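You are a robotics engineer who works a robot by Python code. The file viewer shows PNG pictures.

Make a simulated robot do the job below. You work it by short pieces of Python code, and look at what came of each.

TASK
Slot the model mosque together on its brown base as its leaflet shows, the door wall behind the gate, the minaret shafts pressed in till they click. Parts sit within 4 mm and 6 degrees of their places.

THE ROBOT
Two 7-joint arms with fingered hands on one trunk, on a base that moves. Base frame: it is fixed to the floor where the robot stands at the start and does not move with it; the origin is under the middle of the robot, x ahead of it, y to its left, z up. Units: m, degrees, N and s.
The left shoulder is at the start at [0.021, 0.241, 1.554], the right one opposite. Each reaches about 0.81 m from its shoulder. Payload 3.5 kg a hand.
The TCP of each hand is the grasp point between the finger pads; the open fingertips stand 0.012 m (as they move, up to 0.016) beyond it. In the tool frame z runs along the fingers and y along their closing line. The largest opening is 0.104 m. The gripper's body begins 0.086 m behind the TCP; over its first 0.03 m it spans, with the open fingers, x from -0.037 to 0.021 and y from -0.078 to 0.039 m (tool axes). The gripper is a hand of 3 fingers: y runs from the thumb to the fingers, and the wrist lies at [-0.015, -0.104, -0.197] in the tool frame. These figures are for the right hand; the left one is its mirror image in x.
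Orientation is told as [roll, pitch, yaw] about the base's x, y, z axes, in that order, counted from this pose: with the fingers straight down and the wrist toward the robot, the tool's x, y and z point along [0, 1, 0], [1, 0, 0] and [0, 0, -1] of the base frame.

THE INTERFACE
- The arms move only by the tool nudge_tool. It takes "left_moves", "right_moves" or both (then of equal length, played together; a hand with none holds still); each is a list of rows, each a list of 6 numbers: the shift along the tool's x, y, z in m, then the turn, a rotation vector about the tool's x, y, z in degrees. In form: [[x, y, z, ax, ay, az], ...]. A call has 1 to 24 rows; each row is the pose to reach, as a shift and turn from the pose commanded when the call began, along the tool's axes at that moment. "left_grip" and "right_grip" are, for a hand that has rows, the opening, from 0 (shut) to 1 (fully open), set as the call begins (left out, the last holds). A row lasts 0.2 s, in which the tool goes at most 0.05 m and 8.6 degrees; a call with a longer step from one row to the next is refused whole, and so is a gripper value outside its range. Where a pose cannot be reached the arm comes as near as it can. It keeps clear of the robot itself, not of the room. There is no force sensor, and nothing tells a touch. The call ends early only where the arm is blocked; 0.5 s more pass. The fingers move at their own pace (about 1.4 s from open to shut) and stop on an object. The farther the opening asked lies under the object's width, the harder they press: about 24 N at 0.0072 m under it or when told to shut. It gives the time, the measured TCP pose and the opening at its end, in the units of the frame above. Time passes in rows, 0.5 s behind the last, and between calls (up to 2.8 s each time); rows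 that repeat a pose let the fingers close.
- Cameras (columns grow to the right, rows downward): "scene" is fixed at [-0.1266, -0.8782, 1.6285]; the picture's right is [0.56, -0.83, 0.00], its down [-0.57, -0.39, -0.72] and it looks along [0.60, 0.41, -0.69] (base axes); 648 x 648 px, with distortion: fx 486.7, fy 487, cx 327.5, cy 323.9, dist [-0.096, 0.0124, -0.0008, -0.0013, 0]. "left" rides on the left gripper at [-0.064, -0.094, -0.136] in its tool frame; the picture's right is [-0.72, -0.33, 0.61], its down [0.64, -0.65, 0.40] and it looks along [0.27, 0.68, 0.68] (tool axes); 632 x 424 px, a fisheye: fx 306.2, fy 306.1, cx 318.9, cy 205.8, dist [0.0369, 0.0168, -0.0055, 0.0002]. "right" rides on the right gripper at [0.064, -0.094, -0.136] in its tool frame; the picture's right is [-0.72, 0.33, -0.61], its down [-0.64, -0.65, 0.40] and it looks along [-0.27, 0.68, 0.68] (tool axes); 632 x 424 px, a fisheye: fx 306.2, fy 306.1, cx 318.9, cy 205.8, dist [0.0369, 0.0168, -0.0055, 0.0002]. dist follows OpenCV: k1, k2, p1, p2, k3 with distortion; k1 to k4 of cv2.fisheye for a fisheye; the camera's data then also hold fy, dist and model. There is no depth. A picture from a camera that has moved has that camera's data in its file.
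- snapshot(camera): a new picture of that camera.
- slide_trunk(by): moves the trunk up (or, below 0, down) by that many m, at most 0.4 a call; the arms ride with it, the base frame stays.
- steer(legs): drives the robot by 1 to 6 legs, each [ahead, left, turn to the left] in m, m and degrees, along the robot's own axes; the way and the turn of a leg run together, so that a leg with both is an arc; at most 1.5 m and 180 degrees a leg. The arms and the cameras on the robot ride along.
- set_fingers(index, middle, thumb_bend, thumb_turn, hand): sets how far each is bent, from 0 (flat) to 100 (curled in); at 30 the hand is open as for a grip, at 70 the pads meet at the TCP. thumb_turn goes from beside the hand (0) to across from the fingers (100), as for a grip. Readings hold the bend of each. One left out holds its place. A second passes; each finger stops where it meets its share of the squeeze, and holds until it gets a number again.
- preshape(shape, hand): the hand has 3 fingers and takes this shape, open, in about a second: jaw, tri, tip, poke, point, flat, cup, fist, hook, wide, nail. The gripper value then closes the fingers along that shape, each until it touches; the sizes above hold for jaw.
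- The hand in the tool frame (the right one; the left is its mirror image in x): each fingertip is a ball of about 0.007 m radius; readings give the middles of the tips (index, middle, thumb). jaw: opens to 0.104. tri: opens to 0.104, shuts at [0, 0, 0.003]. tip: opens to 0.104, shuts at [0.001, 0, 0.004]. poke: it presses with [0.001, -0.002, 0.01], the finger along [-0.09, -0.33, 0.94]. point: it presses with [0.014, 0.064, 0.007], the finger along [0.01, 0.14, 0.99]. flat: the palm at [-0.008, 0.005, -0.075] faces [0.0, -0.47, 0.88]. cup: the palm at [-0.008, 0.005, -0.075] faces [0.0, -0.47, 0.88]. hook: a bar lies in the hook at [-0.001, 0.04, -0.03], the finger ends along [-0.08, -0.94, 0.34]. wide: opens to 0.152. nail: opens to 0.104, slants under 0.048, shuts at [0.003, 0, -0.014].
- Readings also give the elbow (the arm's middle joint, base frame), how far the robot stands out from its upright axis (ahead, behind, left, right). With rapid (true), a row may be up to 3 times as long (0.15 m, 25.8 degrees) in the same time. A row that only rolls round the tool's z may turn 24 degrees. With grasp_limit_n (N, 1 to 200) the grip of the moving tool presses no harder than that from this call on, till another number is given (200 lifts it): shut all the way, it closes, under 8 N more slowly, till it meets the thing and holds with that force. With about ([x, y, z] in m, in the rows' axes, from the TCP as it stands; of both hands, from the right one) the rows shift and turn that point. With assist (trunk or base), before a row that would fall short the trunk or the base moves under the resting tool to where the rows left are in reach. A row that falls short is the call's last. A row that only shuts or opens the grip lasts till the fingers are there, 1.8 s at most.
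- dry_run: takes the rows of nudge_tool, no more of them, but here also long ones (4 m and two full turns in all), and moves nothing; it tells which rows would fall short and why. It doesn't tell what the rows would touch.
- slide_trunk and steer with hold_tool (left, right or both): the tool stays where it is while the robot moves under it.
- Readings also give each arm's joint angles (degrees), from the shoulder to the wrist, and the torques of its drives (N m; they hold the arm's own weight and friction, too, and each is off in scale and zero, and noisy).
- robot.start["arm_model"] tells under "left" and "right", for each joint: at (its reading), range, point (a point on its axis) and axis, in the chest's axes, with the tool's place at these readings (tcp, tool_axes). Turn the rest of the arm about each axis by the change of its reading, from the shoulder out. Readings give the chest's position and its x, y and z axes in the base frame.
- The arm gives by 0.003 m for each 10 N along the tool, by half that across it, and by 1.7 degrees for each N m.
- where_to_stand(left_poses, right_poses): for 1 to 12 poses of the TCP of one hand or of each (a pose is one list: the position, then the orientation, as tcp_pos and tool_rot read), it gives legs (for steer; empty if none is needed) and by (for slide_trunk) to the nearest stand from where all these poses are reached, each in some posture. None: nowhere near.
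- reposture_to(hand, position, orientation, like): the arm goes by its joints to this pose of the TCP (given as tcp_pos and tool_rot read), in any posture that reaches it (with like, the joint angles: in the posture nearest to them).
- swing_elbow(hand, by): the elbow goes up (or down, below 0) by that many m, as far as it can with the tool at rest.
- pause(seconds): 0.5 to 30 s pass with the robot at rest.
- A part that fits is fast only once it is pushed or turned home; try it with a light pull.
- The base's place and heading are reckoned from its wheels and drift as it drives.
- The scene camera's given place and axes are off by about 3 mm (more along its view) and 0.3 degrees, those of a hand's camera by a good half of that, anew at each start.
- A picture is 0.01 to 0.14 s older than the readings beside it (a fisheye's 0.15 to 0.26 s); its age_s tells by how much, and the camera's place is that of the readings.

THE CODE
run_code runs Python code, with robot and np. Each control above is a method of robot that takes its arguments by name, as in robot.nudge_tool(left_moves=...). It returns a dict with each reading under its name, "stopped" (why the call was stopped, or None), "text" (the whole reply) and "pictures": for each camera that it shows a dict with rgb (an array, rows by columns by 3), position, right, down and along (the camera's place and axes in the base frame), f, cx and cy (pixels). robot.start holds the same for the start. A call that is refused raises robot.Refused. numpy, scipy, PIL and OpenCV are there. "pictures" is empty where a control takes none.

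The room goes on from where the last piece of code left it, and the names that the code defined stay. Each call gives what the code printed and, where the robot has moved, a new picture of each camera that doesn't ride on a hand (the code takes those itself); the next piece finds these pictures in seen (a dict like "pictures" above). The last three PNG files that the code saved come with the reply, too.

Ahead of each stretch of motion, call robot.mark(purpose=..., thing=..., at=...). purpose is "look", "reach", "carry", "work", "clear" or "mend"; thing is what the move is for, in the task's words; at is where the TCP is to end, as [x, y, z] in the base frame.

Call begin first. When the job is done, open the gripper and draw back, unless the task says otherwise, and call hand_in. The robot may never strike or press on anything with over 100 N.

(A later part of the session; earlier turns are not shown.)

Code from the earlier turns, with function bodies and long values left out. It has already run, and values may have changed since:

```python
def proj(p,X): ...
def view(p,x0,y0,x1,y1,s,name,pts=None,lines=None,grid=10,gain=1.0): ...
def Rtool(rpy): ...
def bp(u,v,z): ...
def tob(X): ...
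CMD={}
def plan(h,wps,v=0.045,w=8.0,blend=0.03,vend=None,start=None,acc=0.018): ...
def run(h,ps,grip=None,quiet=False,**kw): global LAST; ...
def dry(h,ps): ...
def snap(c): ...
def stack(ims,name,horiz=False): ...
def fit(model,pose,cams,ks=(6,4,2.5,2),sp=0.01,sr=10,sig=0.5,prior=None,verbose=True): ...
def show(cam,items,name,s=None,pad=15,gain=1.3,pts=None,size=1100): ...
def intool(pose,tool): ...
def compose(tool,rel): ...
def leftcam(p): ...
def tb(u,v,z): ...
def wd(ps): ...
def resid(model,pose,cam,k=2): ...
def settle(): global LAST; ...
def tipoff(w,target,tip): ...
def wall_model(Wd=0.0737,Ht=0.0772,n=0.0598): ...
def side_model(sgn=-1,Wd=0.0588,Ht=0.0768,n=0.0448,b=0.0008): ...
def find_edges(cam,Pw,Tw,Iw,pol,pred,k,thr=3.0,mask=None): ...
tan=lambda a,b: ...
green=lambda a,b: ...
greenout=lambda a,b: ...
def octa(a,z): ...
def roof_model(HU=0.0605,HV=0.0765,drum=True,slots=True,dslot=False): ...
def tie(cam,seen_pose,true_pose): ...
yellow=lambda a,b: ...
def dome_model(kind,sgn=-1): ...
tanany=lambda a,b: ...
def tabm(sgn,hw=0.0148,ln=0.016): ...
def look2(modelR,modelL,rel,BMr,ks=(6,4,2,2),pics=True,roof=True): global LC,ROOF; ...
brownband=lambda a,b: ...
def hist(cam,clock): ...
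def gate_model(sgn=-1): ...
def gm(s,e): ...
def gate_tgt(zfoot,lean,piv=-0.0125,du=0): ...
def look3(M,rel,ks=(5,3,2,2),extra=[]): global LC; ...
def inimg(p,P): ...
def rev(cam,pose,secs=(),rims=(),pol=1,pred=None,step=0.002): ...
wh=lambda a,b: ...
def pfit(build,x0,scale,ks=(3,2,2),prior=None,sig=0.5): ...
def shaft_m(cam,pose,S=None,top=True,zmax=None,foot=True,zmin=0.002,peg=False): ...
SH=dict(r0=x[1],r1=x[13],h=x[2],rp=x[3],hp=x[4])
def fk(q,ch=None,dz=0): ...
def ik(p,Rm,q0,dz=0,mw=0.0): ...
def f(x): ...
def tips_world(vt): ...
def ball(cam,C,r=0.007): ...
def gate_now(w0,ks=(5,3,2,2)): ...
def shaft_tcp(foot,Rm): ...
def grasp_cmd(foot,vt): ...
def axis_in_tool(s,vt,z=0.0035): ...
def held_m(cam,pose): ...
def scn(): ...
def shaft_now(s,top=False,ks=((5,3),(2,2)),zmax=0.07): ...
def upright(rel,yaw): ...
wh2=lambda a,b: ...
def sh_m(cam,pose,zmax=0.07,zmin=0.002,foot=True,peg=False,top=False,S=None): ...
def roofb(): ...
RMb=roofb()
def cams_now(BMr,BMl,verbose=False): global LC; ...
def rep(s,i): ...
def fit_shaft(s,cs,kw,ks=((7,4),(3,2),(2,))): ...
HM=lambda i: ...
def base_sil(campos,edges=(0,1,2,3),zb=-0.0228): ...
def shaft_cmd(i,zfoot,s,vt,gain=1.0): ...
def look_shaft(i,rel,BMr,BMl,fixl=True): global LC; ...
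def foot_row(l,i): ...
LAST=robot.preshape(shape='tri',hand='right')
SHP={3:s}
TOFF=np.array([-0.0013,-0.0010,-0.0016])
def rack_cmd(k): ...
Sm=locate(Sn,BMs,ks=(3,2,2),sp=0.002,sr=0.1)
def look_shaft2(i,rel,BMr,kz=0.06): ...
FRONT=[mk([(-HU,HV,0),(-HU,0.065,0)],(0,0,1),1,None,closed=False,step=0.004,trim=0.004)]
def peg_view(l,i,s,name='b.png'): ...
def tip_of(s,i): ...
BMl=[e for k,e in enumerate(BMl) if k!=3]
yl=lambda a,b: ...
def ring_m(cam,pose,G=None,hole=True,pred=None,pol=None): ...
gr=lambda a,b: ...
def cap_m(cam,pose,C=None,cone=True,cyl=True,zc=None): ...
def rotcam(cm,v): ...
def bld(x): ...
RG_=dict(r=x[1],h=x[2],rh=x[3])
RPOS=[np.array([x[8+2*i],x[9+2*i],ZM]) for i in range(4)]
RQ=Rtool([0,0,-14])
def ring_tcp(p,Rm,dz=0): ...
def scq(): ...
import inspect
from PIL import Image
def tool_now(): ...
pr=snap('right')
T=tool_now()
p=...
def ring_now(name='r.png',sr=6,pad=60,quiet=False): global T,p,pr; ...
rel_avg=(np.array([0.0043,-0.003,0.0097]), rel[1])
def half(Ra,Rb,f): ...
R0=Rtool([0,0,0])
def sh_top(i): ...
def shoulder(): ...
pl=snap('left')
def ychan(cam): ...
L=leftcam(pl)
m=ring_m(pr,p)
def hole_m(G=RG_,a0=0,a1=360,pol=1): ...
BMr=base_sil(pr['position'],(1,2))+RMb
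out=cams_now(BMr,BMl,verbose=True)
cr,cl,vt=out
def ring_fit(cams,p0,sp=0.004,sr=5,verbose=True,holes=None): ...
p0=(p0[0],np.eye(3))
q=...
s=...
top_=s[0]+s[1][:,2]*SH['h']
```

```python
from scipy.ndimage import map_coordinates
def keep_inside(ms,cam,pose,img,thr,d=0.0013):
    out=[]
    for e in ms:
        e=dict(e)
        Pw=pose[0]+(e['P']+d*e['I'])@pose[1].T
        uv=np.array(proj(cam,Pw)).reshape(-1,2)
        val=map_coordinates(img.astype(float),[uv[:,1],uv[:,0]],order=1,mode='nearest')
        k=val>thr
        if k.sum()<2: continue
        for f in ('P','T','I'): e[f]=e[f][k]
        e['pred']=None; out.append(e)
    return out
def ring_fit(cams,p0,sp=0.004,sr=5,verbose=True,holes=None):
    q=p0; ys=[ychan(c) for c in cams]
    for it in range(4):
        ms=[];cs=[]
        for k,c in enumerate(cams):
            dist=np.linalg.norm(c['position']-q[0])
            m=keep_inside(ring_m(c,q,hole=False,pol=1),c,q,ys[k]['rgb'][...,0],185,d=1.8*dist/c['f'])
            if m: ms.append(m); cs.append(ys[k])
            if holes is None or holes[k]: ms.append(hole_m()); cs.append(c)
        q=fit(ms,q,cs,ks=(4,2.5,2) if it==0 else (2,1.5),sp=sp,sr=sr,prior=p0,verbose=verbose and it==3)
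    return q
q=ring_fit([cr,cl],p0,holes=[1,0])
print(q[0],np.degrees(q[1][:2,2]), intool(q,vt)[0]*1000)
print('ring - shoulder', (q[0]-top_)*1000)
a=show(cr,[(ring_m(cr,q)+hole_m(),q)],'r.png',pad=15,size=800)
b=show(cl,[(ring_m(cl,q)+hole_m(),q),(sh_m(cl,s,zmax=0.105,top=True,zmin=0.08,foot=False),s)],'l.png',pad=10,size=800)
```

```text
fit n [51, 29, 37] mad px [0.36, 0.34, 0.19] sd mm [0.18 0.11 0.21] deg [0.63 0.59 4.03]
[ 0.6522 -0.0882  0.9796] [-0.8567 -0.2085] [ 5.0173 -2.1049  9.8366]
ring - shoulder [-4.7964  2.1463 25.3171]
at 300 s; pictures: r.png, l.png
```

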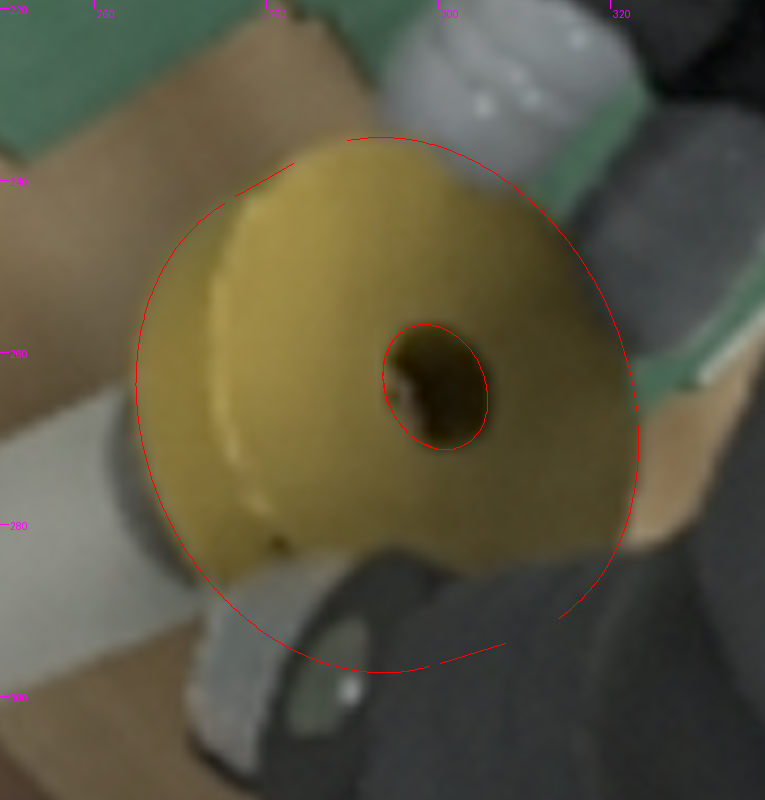

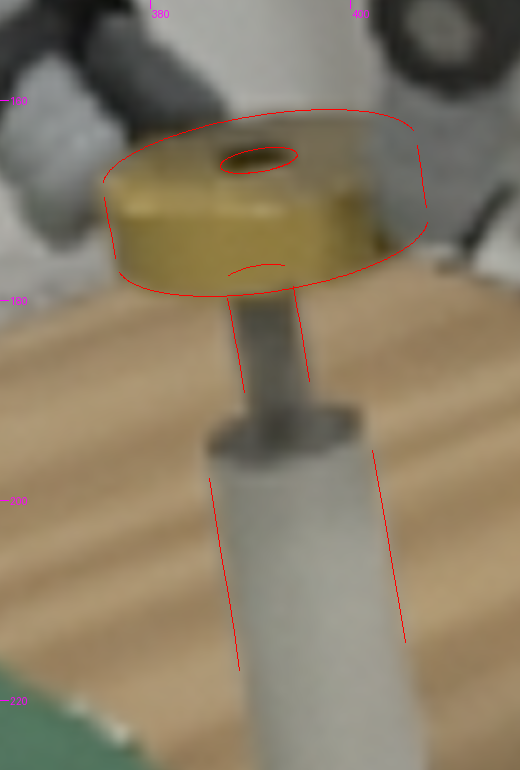

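```python
SHT={3:s}
def ring_look(i,BMr,relp,left=True,scene=False,img=True):
    global cr,cl,vt,q,s
    cr,cl,vt=cams_now(BMr,BMl)
    p0=compose(vt,relp)
    cams=[cr]+([cl] if left else [])
    if scene:
        sc_=dict(Sm); sc_['rgb']=snap('scene')['rgb']; sc_.pop('_f',None); cams.append(sc_)
    q=ring_fit(cams,p0,sp=0.002,sr=3,holes=[1]+[0]*(len(cams)-1))
    s=SHT.get(i,SHP[i]); s0=s
    for it in range(2):
        s=fit([sh_m(c,s,zmax=0.085 if c is cr else 0.10) for c in cams],s,cams,ks=(3,2),sp=0.001,sr=0.7,prior=s0,verbose=it==1)
    top_=s[0]+s[1][:,2]*SH['h']
    d=q[0]-top_
    print('shaft',tob(s[0])[0]*1000,np.degrees(s[1][:2,2]).round(1),'| ring-shoulder',(d*1000).round(1),'tilt',np.degrees(q[1][:2,2]).round(1),'in tool',(intool(q,vt)[0]*1000).round(1),'tau',LAST['right_joint torques'][:4])
    if img:
        ims=[show(c,[(ring_m(c,q)+hole_m(),q),(sh_m(c,s,zmax=0.105,top=True,zmin=0.085,foot=False),s)],'t.png',pad=12,size=650) for c in cams]
        stack(ims,'r.png',horiz=True)
    return d
relq=intool(q,vt)
c,Rc=CMD['right']
run('right',[(c+np.array([0.0042,-0.0018,-0.001]),Rc)]); settle()
d=ring_look(3,BMr,relq)
```

```text
t=300.3 right stop=None cmd=[ 0.6618 -0.0948  0.9914] rpy=[-1.  -1.6  0. ] err(mm)=[-3.1 -0.  -0.4] rot err=[-0.   0.1 -0.1] w=0.0268 q=[62.0, 0.9, -79.1, 63.9, 21.2, -74.4, 75.9] elbow=[0.4294, -0.3592, 1.2231]
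t=300.8 right stop=None cmd=[ 0.6618 -0.0948  0.9914] rpy=[-1.  -1.6  0. ] err(mm)=[-3.1 -0.  -0.4] rot err=[-0.   0.1 -0.1] w=0.0274 q=[62.0, 1.0, -79.1, 63.9, 21.2, -74.4, 75.9] elbow=[0.4294, -0.3592, 1.2231]
tool err [-3.39 -0.37 -2.24] [-0.19 -0.12 -0.08]
  fit n [57, 25, 41] mad px [0.32, 0.51, 0.22] sd mm [0.16 0.11 0.18] deg [0.57 0.49 3.  ]
  fit n [110, 124] mad px [0.07, 0.14] sd mm [0.15 0.13 0.26] deg [0.2  0.24 0.7 ]
shaft [ 73.8923 109.4137   0.5524] [ 0.2 -0.2] | ring-shoulder [-1.   0.7 25.1] tilt [-1.5 -0.5] in tool [ 5.4 -2.4  9.7] tau [12.82, -2.32, 4.28, 3.32]
at 301 s; pictures: scene, t.png, r.png
```

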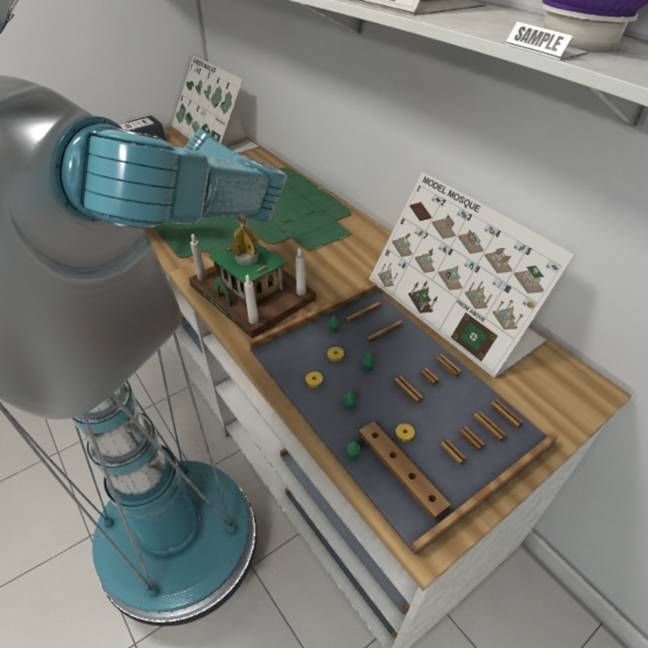

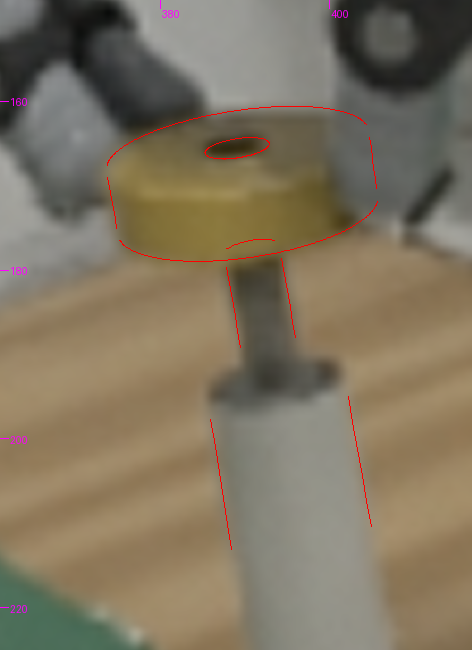

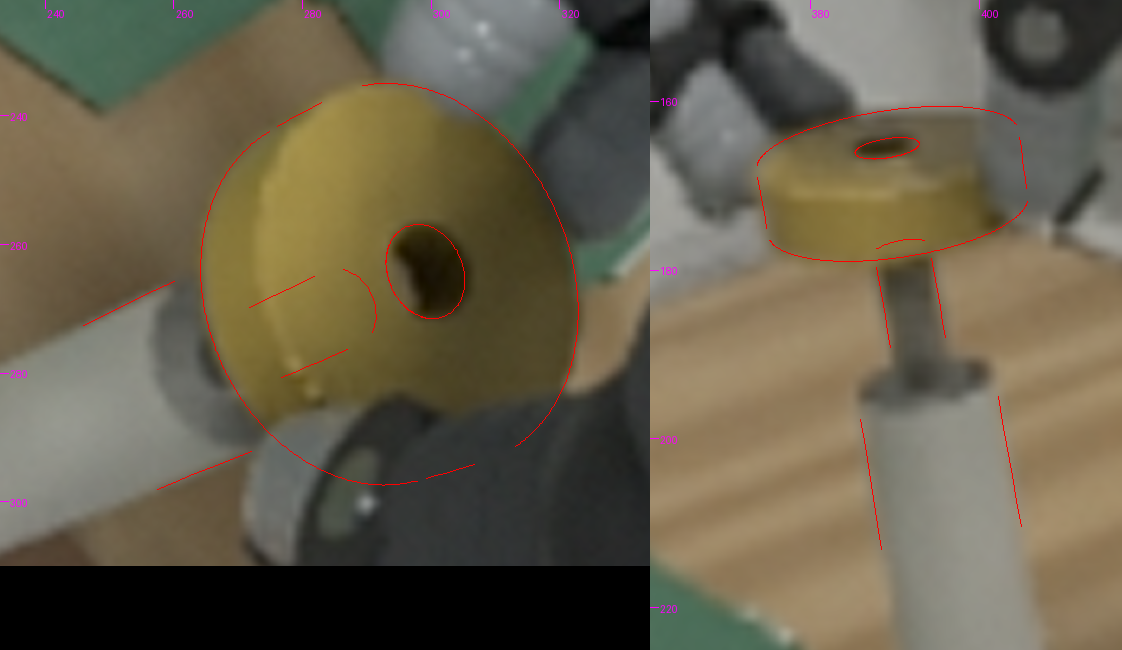

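```python
relq=intool(q,vt)
c,Rc=CMD['right']
run('right',[(c+np.array([0.0004,-0.0004,-0.003]),Rc),(c+np.array([0.0004,-0.0004,-0.006]),Rc),(c+np.array([0.0004,-0.0004,-0.009]),Rc)]); settle()
d=ring_look(3,BMr,relq)
```

```text
t=301.8 right stop=None cmd=[ 0.6622 -0.0952  0.9824] rpy=[-1.  -1.6  0. ] err(mm)=[-3.5 -0.3  0.5] rot err=[-0.   0.1 -0. ] w=0.0276 q=[62.0, 0.7, -80.9, 62.1, 21.6, -72.4, 76.8] elbow=[0.4289, -0.3554, 1.2232]
t=302.3 right stop=None cmd=[ 0.6622 -0.0952  0.9824] rpy=[-1.  -1.6  0. ] err(mm)=[-3.4 -0.4  0.5] rot err=[-0.   0.1 -0. ] w=0.0293 q=[62.0, 0.7, -80.9, 62.1, 21.7, -72.4, 76.8] elbow=[0.4289, -0.3554, 1.2232]
tool err [-3.34 -0.65 -2.37] [-0.3  -0.12 -0.06]
  fit n [58, 30, 38] mad px [0.4, 0.27, 0.12] sd mm [0.17 0.1  0.18] deg [0.55 0.5  3.  ]
  fit n [110, 124] mad px [0.08, 0.15] sd mm [0.15 0.13 0.26] deg [0.2  0.25 0.7 ]
shaft [ 73.7948 109.4759   0.6363] [ 0.1 -0.1] | ring-shoulder [-0.4  0.1 15.5] tilt [-0.4 -2.9] in tool [ 5.8 -2.6 10. ] tau [13.45, -2.0, 3.97, 2.92]
at 302 s; pictures: scene, t.png, r.png
```

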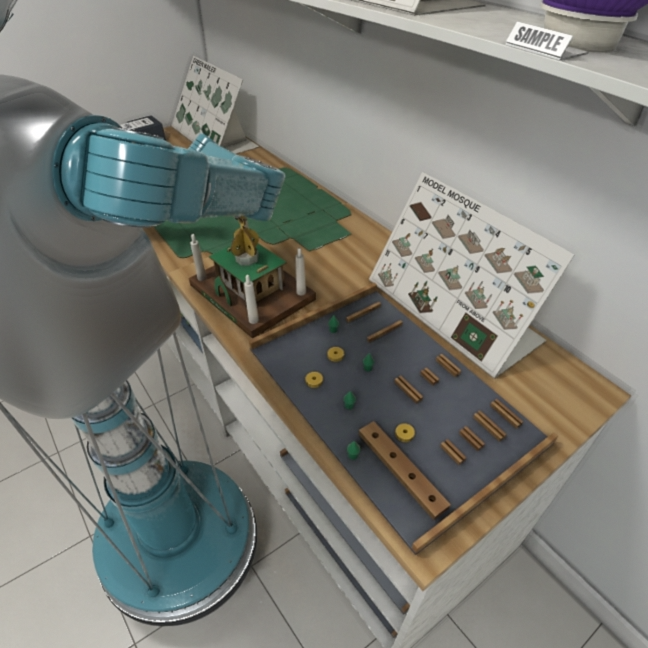

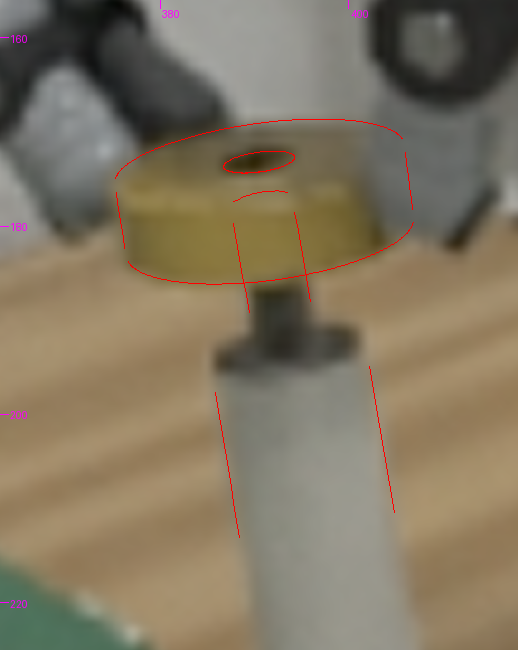

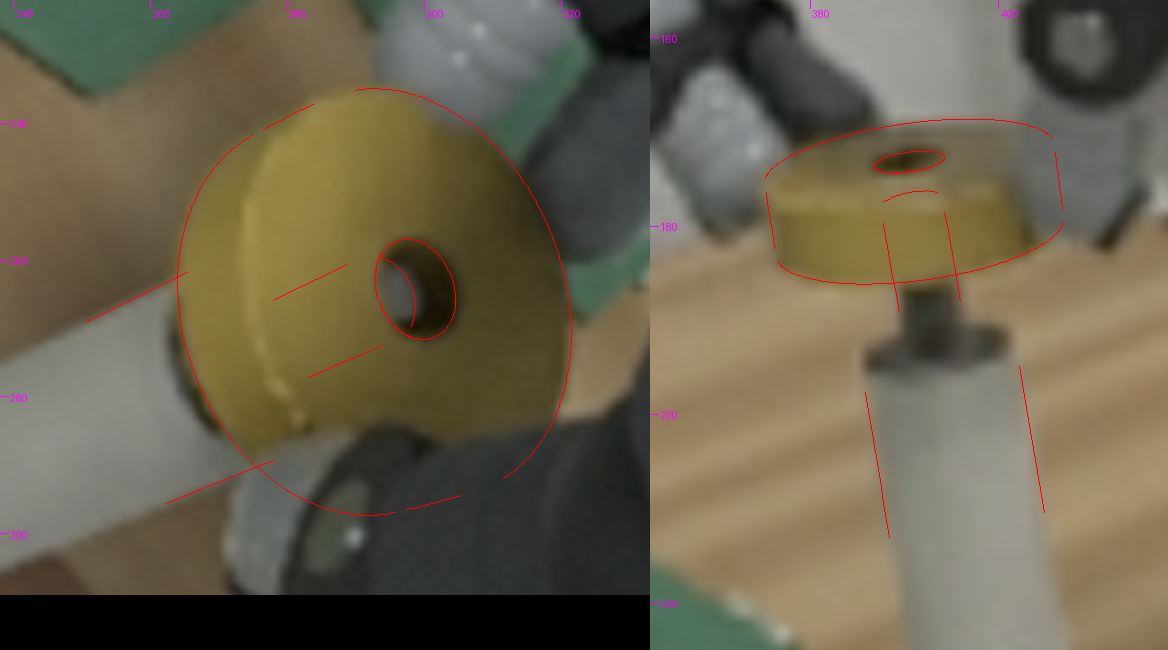

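```python
relq=intool(q,vt)
c,Rc=CMD['right']
run('right',[(c+np.array([0.0002,0,-z]),Rc) for z in (0.004,0.008,0.012,0.0155)]); settle()
d=ring_look(3,BMr,relq)
```

```text
t=303.5 right stop=None cmd=[ 0.6624 -0.0952  0.9669] rpy=[-1.  -1.6  0. ] err(mm)=[-2.1 -1.3 -1. ] rot err=[-0.   0.1 -0.1] w=0.0267 q=[60.7, -0.3, -81.2, 59.3, 20.6, -70.1, 77.1] elbow=[0.4228, -0.3507, 1.214]
t=304.0 right stop=None cmd=[ 0.6624 -0.0952  0.9669] rpy=[-1.  -1.6  0. ] err(mm)=[-2.2 -0.3 -1.8] rot err=[-0.   0.1 -0.1] w=0.0302 q=[60.6, -0.3, -81.3, 59.3, 20.5, -70.1, 77.1] elbow=[0.4228, -0.3507, 1.214]
tool err [-3.61 -0.56 -2.29] [-0.26 -0.1  -0.1 ]
  fit n [64, 4, 50] mad px [0.26, 0.04, 0.27] sd mm [0.17 0.11 0.19] deg [0.58 0.52 3.  ]
  fit n [108, 116] mad px [0.09, 0.12] sd mm [0.15 0.12 0.26] deg [0.2  0.26 0.7 ]
shaft [ 73.7417 109.4444   0.6126] [ 0.1 -0. ] | ring-shoulder [-0.3 -0.5  0.8] tilt [0.4 0.3] in tool [ 5.3 -2.3  9.3] tau [11.98, -2.55, 3.76, 2.93]
at 304 s; pictures: scene, t.png, r.png
```

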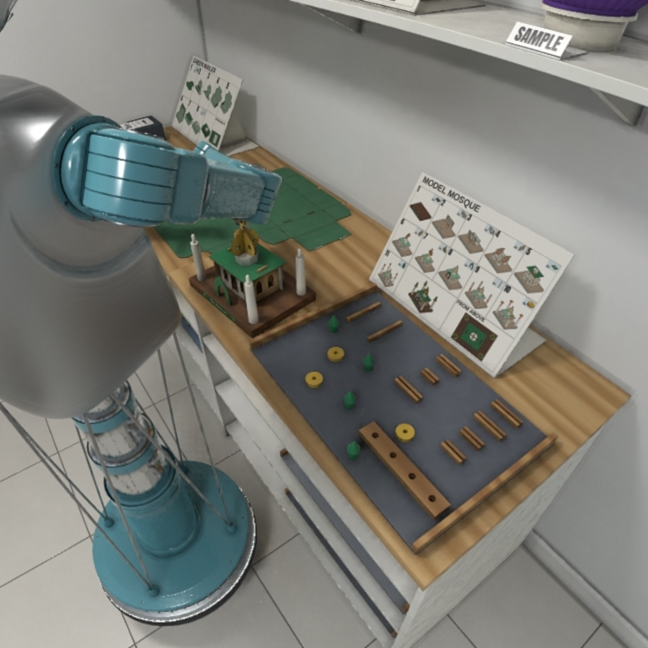

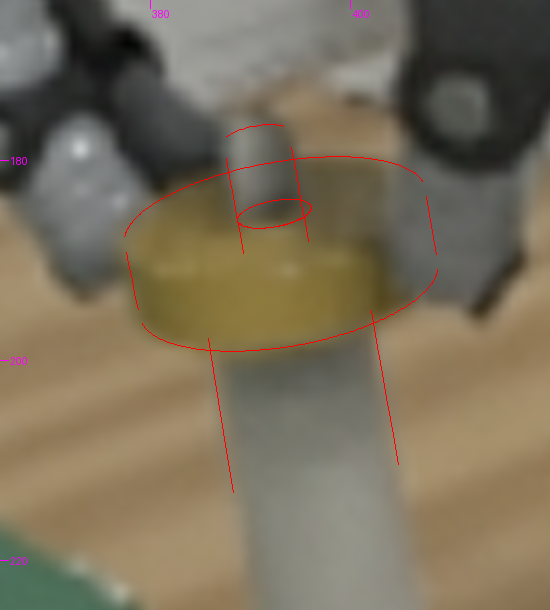

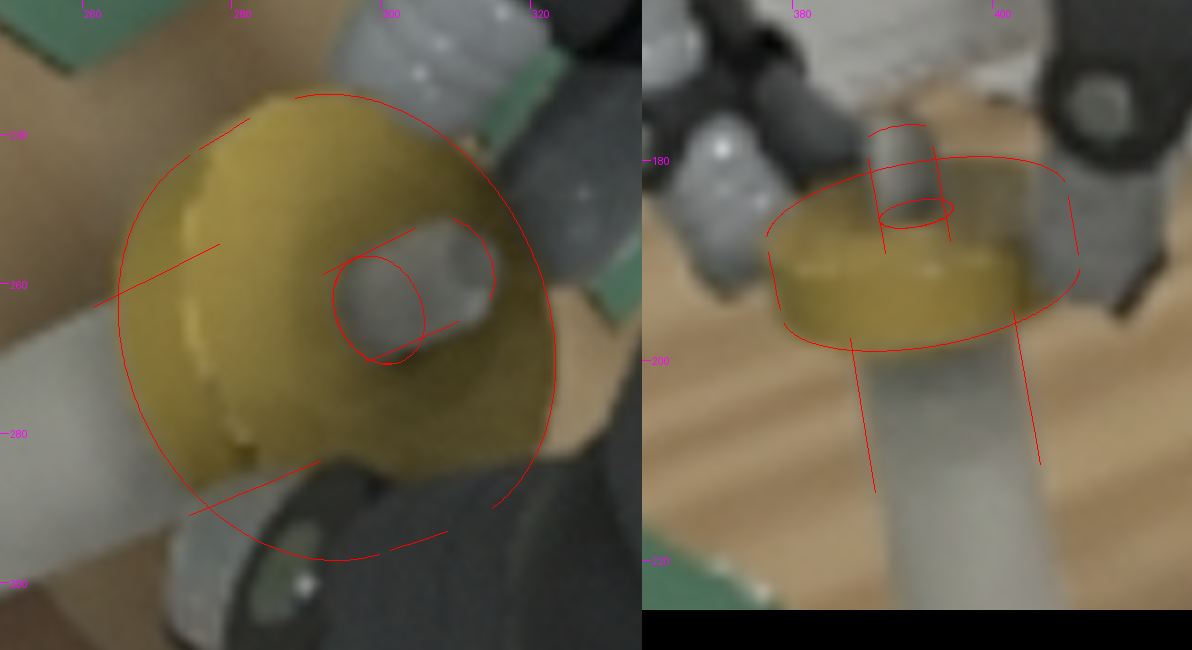

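```python
SHT[3]=s
c,Rc=CMD['right']
robot.mark(purpose='clear',thing='balcony ring',at=[float(x) for x in np.round(c+np.array([0,0,0.045]),4)])
run('right',[CMD['right']],grip=0.50,grasp_limit_n=8)
print(LAST['right_fingertips'])
RHO=np.array([0.0035,-0.0012]); ZG=0.8402
OFFR=np.array([-0.0015,-0.0013,-0.0015])
def ring_cmd(pos,Rm,dz=0):
    t=np.array([pos[0],pos[1],ZG+dz])-Rm@np.array([RHO[0],RHO[1],0]); return t-OFFR
hv=ring_cmd(RPOS[1],RQ,0.008)
up1=c+np.array([0,0,0.028])
ps1=plan('right',[(up1,Rc,0.02),(bp(0.095,0.06,0.168),Rc),(bp(0.102,-0.03,0.170),half(Rc,RQ,0.5)),(bp(0.09,-0.15,0.165),RQ),(hv+np.array([0.012,0.012,0.085]),RQ),(hv+np.array([0,0,0.025]),RQ),(hv,RQ,0.012)])
print(len(ps1),wd(ps1)); dry('right',ps1)
for a in ps1: print(tob(a[0])[0].round(3), end=' ')
```

```text
t=305.4 right stop=None cmd=[ 0.6624 -0.0952  0.9669] rpy=[-1.  -1.6  0. ] err(mm)=[-2.2 -0.3 -1.9] rot err=[-0.   0.1 -0.1] w=0.0514 q=[60.6, -0.3, -81.3, 59.2, 20.5, -70.1, 77.1] elbow=[0.4228, -0.3507, 1.214]
[[0.0089, 0.0332, 0.0037], [-0.0091, 0.0327, 0.004], [0.0, -0.0336, 0.0031]]
15 [0.53 0.51 0.49 0.46 0.44 0.42 0.4  0.37 0.36 0.34 0.34 0.35 0.37 0.39 0.4 ]
every row is in reach
right fingertips at the last pose, as now bent (base frame): [[0.526, -0.488, 0.845], [0.522, -0.505, 0.845], [0.459, -0.48, 0.846]]
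[0.08  0.106 0.138] [0.086 0.088 0.157] [0.096 0.047 0.168] [0.099 0.003 0.169] [ 0.1   -0.042  0.169] [ 0.096 -0.087  0.168] [ 0.091 -0.131  0.165] [ 0.078 -0.172  0.154] [ 0.059 -0.208  0.136] [ 0.039 -0.244  0.118] [ 0.02  -0.28   0.099] [ 0.005 -0.305  0.066] [ 0.001 -0.313  0.033] [-0.    -0.314  0.016] [-0.    -0.314  0.005]
at 305 s; pictures: scene
```

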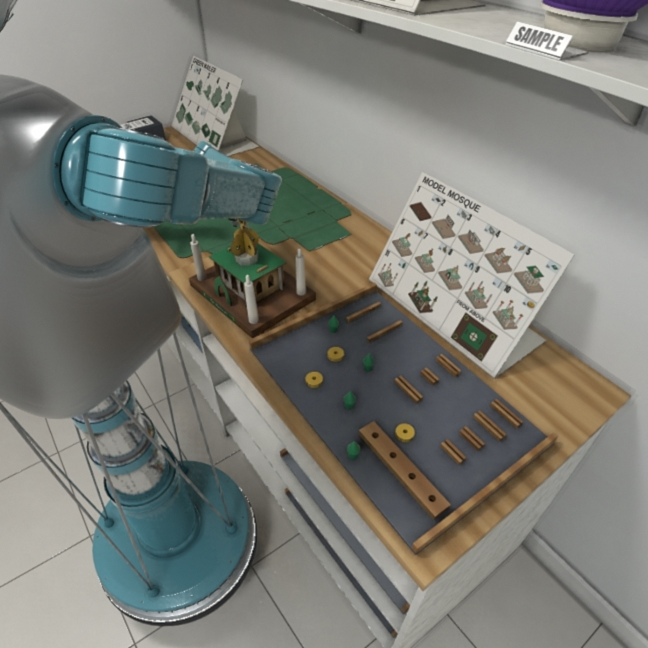

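```python
robot.mark(purpose='reach',thing='balcony ring',at=[float(x) for x in np.round(hv+OFFR-np.array([0,0,0.008]),4)])
run('right',ps1); settle()
def ring_on_mat(pos,name='r.png'):
    global p,T,pr
    pr=snap('right'); T=tool_now()
    p0=(np.array([pos[0],pos[1],0.8298]),np.eye(3)); p=p0
    for _ in range(3):
        p=fit(ring_m(pr,p)+hole_m(),p,[pr],ks=(6,4,2),sp=0.004,sr=0.3,verbose=_==2)
    # slide along the ray to the mat height
    ray=p[0]-np.array(pr['position']); pm=p[0]+ray*(0.8298-p[0][2])/ray[2]
    rel=T[1].T@(pm-T[0]); print('ring',p[0],'on mat',pm,'in tool',rel*1000,'tcp',T[0])
    if name: show(pr,[(ring_m(pr,p),p)],name,pad=70,size=800)
    return pm,rel
pm,rel=ring_on_mat(RPOS[1])
pl=snap('left'); Image.fromarray(pl['rgb'][80:380,330:632]).resize((906,900),Image.LANCZOS).save('l.png')
```

```text
t=308.9 right stop=None cmd=[ 0.4931 -0.4872  0.8497] rpy=[  0.   0. -14.] err(mm)=[-1.  -0.3 -0.9] rot err=[-0.2 -0.   0.1] w=0.0517 q=[29.1, 63.7, -83.1, 106.6, -2.7, -55.8, 106.6] elbow=[0.2802, -0.6601, 1.2299]
t=309.4 right stop=None cmd=[ 0.4931 -0.4872  0.8497] rpy=[  0.   0. -14.] err(mm)=[-0.9 -0.3 -1. ] rot err=[-0.2 -0.   0.1] w=0.0517 q=[29.1, 63.7, -83.1, 106.6, -2.7, -55.8, 106.6] elbow=[0.2802, -0.6601, 1.2299]
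  fit n [131] mad px [0.09] sd mm [0.17 0.19 0.32] deg [0.26 0.26 0.3 ]
ring [ 0.4878 -0.4838  0.8305] on mat [ 0.4881 -0.4841  0.8298] in tool [ 2.3663 -4.8146 18.8835] tcp [ 0.4922 -0.4875  0.8487]
at 309 s; pictures: scene, r.png, l.png
```

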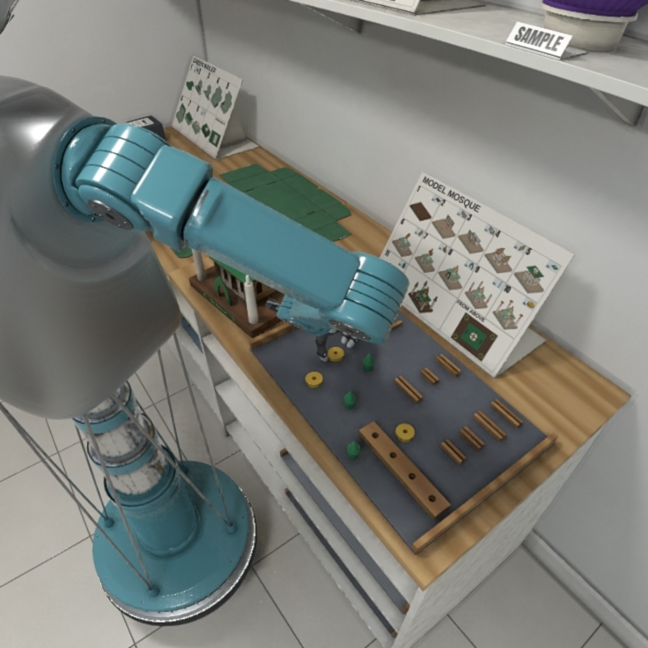

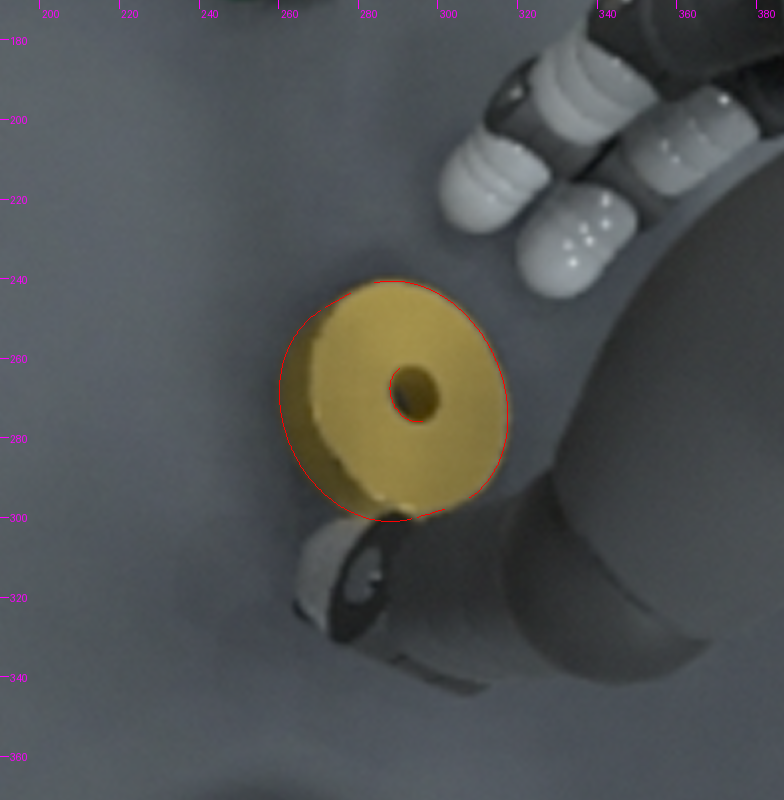

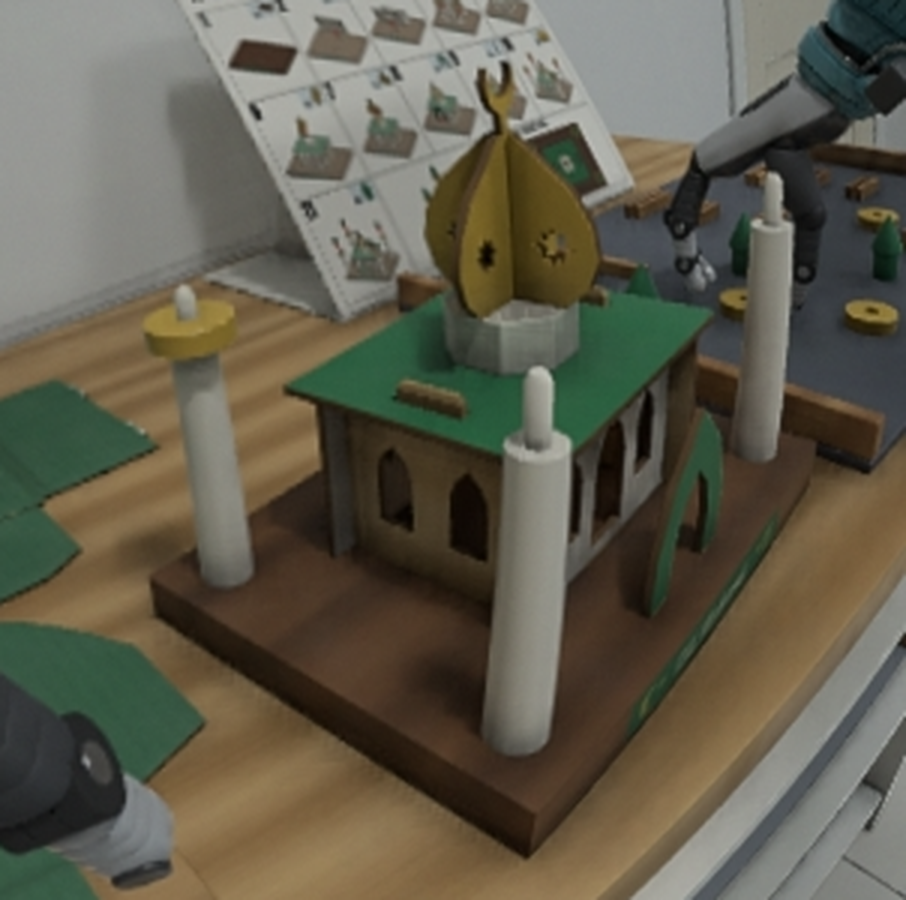

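```python
RHO=np.array([0.0027,-0.0012,0.0103])
c=CMD['right'][0].copy(); d=RQ@(rel-RHO)
run('right',[(c+d*np.array([0.8,0.8,0.45]),RQ),(c+d*np.array([1,1,0.8]),RQ),(c+d,RQ)]); settle()
print(LAST['right_joint torques'])
pm,rel=ring_on_mat(pm)
```

```text
t=310.3 right stop=None cmd=[ 0.4895 -0.4867  0.8411] rpy=[  0.   0. -14.] err(mm)=[-1.5 -1.9 -1.9] rot err=[-0.2 -0.   0.1] w=0.0517 q=[28.1, 62.9, -83.2, 105.3, -4.0, -55.3, 107.5] elbow=[0.2795, -0.6608, 1.2223]
t=310.8 right stop=None cmd=[ 0.4895 -0.4867  0.8411] rpy=[  0.   0. -14.] err(mm)=[-1.5 -1.8 -1.9] rot err=[-0.2 -0.   0.1] w=0.0517 q=[28.1, 62.8, -83.2, 105.3, -4.0, -55.3, 107.5] elbow=[0.2795, -0.6608, 1.2223]
[5.51, 6.8, 3.71, 3.12, -0.45, -0.18, -0.03]
  fit n [133] mad px [0.1] sd mm [0.17 0.18 0.29] deg [0.26 0.26 0.3 ]
ring [ 0.4894 -0.4839  0.8307] on mat [ 0.4898 -0.4844  0.8298] in tool [4.4521 0.7861 9.3859] tcp [ 0.488  -0.4885  0.8392]
at 311 s; pictures: scene, r.png
```

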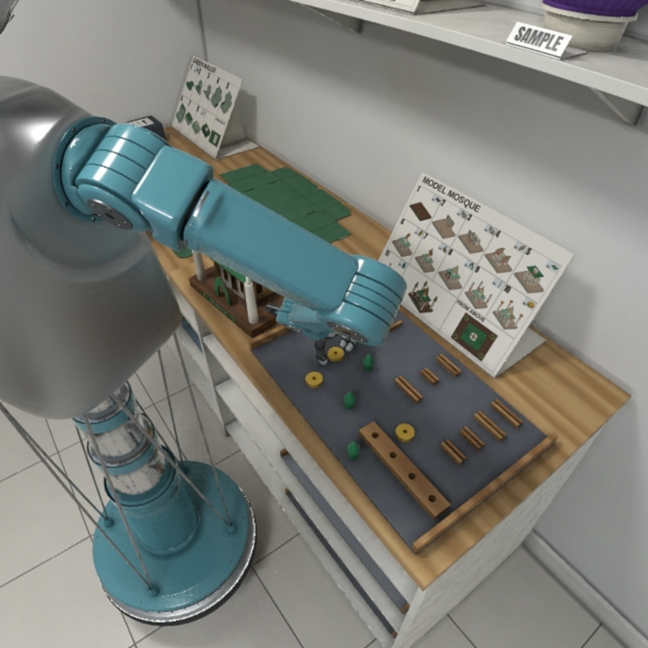

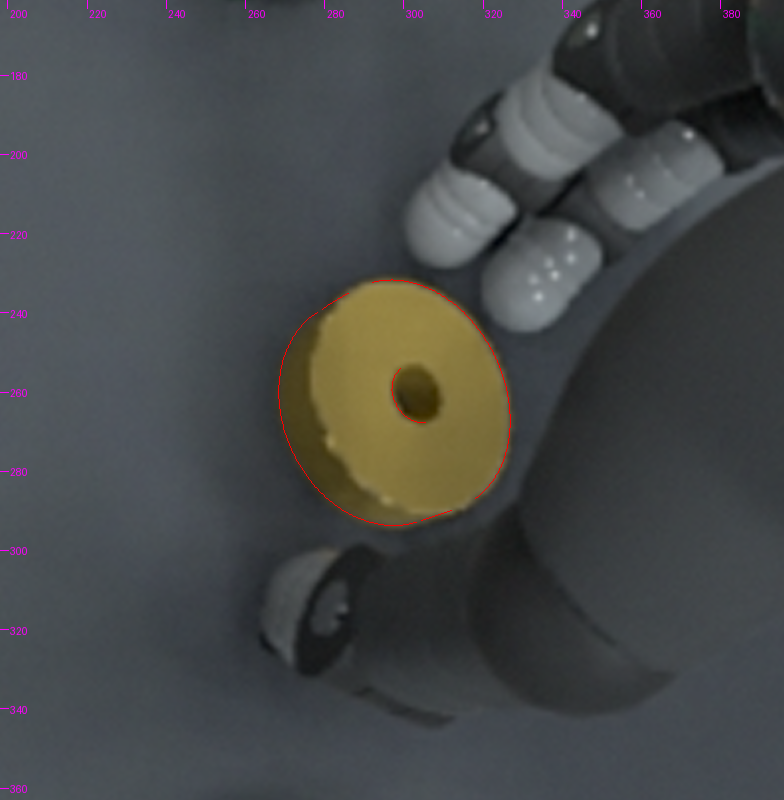

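```python
c=CMD['right'][0].copy()
run('right',[CMD['right']],grip=0.265,grasp_limit_n=8); print(LAST['right_fingertips'])
robot.mark(purpose='carry',thing='balcony ring',at=[float(x) for x in np.round(bp(-0.074,0.11,0.119),4)])
run('right',[(c+np.array([0,0,0.003]),RQ),(c+np.array([0,0,0.009]),RQ)]); 
T=tool_now(); p=(T[0]+T[1]@np.array([0.004,-0.002,0.0095]),np.eye(3))
rel=ring_now(sr=4)
```

```text
t=312.5 right stop=None cmd=[ 0.4895 -0.4867  0.8411] rpy=[  0.   0. -14.] err(mm)=[-1.4 -1.9 -1.8] rot err=[-0.2 -0.   0.1] w=0.0278 q=[28.1, 62.9, -83.2, 105.3, -4.0, -55.3, 107.5] elbow=[0.2795, -0.6608, 1.2223]
[[0.0088, 0.0206, 0.0038], [-0.0093, 0.0218, 0.0048], [-0.0004, -0.0226, 0.0024]]
t=313.4 right stop=None cmd=[ 0.4895 -0.4867  0.8501] rpy=[  0.   0. -14.] err(mm)=[-2.4 -0.7  0.3] rot err=[-0.2 -0.   0.1] w=0.0262 q=[28.5, 64.0, -82.8, 107.3, -3.1, -56.2, 106.8] elbow=[0.2782, -0.6602, 1.2272]
ring [ 0.4859 -0.4855  0.8404] in tool [ 1.6154 -1.6014  9.9944] axis in tool [-1.1  2.3] world tilt [ 1.9 -1.4] [[0.0088, 0.0206, 0.0038], [-0.0093, 0.0218, 0.0048], [-0.0004, -0.0226, 0.0024]] 0.0262
at 313 s; pictures: scene, r.png
```

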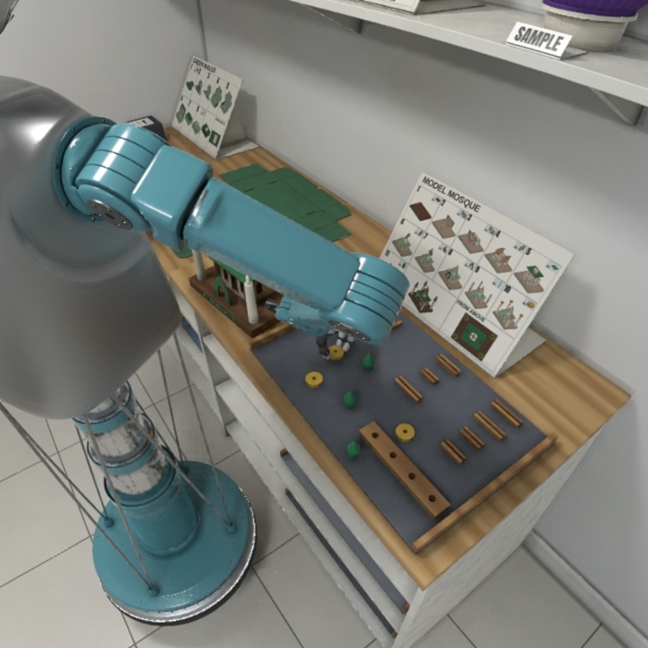

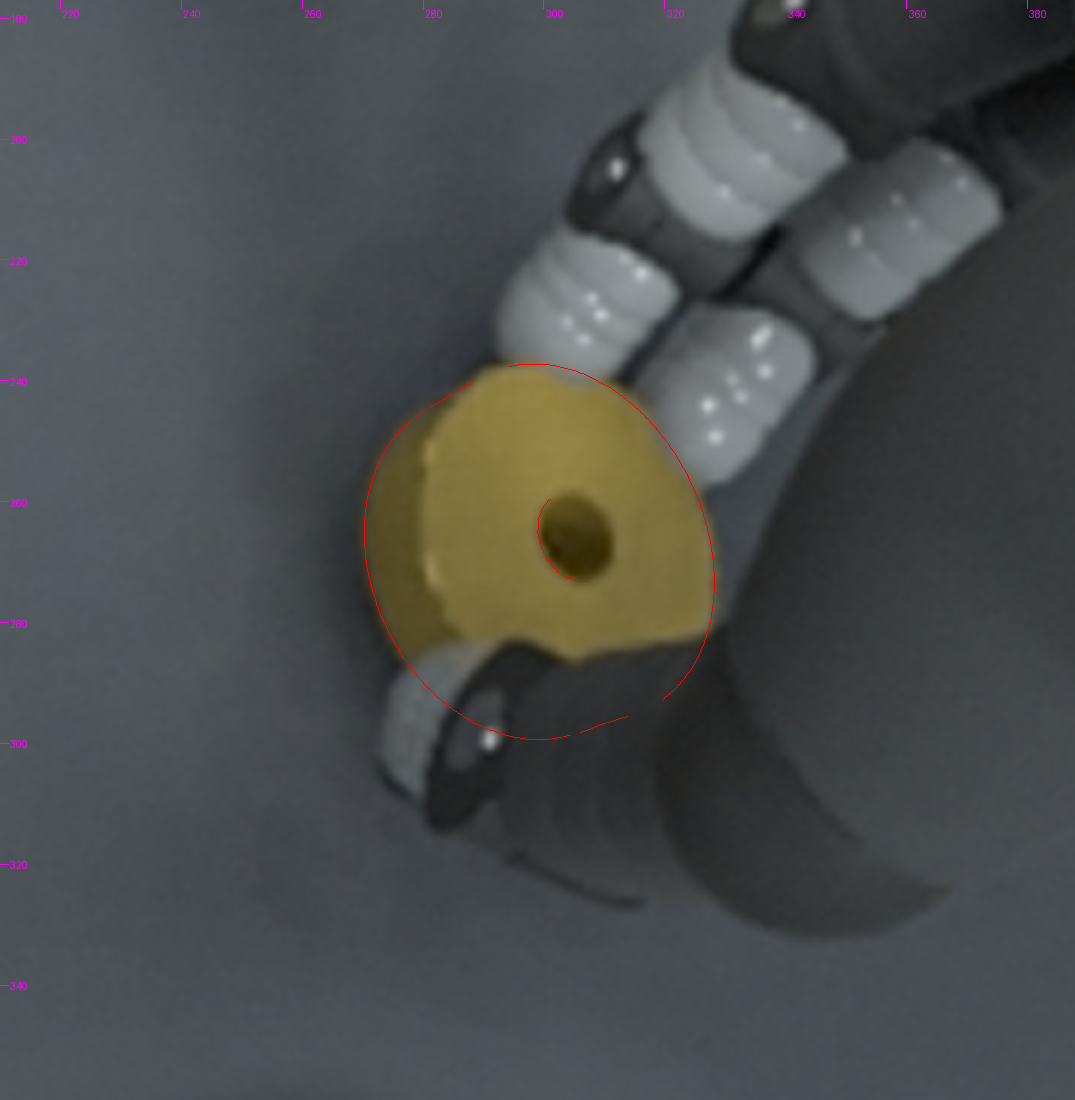

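```python
print(TOFF)
TO=np.array([-0.004,0.0,-0.003])
Rh=half(R0,upright(rel,0),0.6)
hov=sh_top(0)+np.array([0,0,0.026])-Rh@rel[0]-TO
c=CMD['right'][0].copy()
wps=[(c+np.array([0.0,0.002,0.06]),RQ,0.03),(tb(0.615,-0.235,1.0),RQ),(bp(-0.10,-0.11,0.172),Rtool([0,0,-10])),(bp(-0.112,0.0,0.170),half(RQ,Rh,0.7)),(hov+np.array([0,0,0.012]),Rh),(hov,Rh,0.008)]
ps=plan('right',wps,v=0.042)
print(len(ps),wd(ps)); dry('right',ps)
for a in ps: print(tob(a[0])[0].round(3), end=' ')
```

```text
[-0.0013 -0.001  -0.0016]
16 [0.38 0.35 0.32 0.29 0.27 0.26 0.26 0.26 0.28 0.3  0.33 0.36 0.4  0.44 0.45 0.46]
every row is in reach
right fingertips at the last pose, as now bent (base frame): [[0.537, -0.052, 0.987], [0.539, -0.07, 0.987], [0.495, -0.061, 0.987]]
[-0.004 -0.313  0.022] [-0.004 -0.311  0.053] [-0.008 -0.299  0.092] [-0.012 -0.282  0.13 ] [-0.025 -0.253  0.156] [-0.044 -0.217  0.161] [-0.063 -0.18   0.165] [-0.083 -0.143  0.169] [-0.099 -0.104  0.171] [-0.105 -0.063  0.171] [-0.109 -0.022  0.17 ] [-0.104  0.02   0.168] [-0.088  0.058  0.164] [-0.074  0.093  0.161] [-0.068  0.109  0.155] [-0.068  0.109  0.147]
at 313 s; pictures: scene
```

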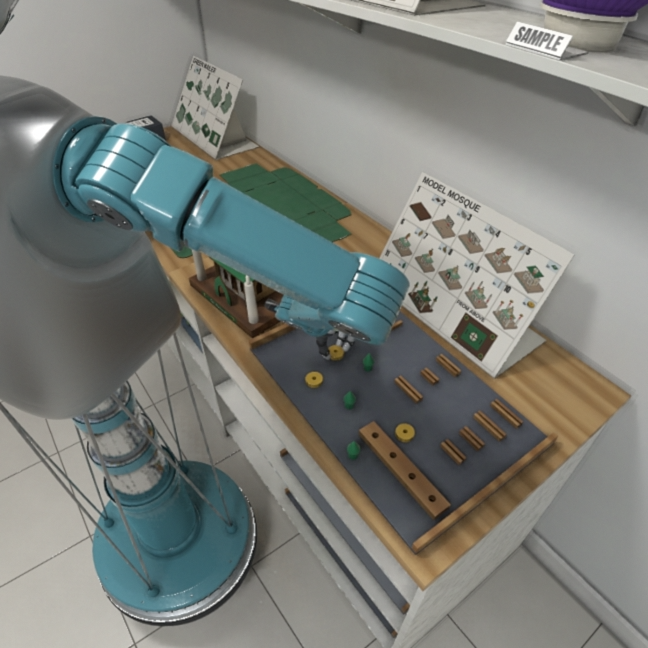

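```python
run('right',ps); settle()
pr=snap('right')
BMr=base_sil(pr['position'],(1,2))+RMb+FRONT
relq=(np.array([0.0018,-0.0016,0.0100]),Rh.T)
d=ring_look(0,BMr,relq)
```

```text
t=317.1 right stop=None cmd=[ 0.5187 -0.06    0.9921] rpy=[-0.6 -1.4  0. ] err(mm)=[-1.8 -0.5 -0.9] rot err=[-0.3 -0.   0.2] w=0.0288 q=[52.2, -0.5, -82.4, 88.7, 11.3, -96.3, 87.9] elbow=[0.3983, -0.3532, 1.1774]
t=317.6 right stop=None cmd=[ 0.5187 -0.06    0.9921] rpy=[-0.6 -1.4  0. ] err(mm)=[-1.8 -0.6 -0.9] rot err=[-0.3 -0.   0.2] w=0.0287 q=[52.2, -0.4, -82.4, 88.8, 11.3, -96.3, 87.9] elbow=[0.3983, -0.3532, 1.1774]
tool err [-2.81 -0.85 -1.  ] [-0.62 -0.13  0.22]
  fit n [32, 29, 30] mad px [0.31, 0.45, 0.26] sd mm [0.19 0.12 0.23] deg [1.03 0.79 2.99]
  fit n [110, 123] mad px [0.19, 0.12] sd mm [0.1  0.13 0.25] deg [0.15 0.11 0.7 ]
shaft [-73.7969 109.4893   0.2869] [-0.1  0.2] | ring-shoulder [ 4.1 -3.5 25.8] tilt [-3.4  4.6] in tool [-0.2  0.3 11.3] tau [9.79, -3.58, 4.71, 4.22]
at 318 s; pictures: scene, t.png, r.png
```

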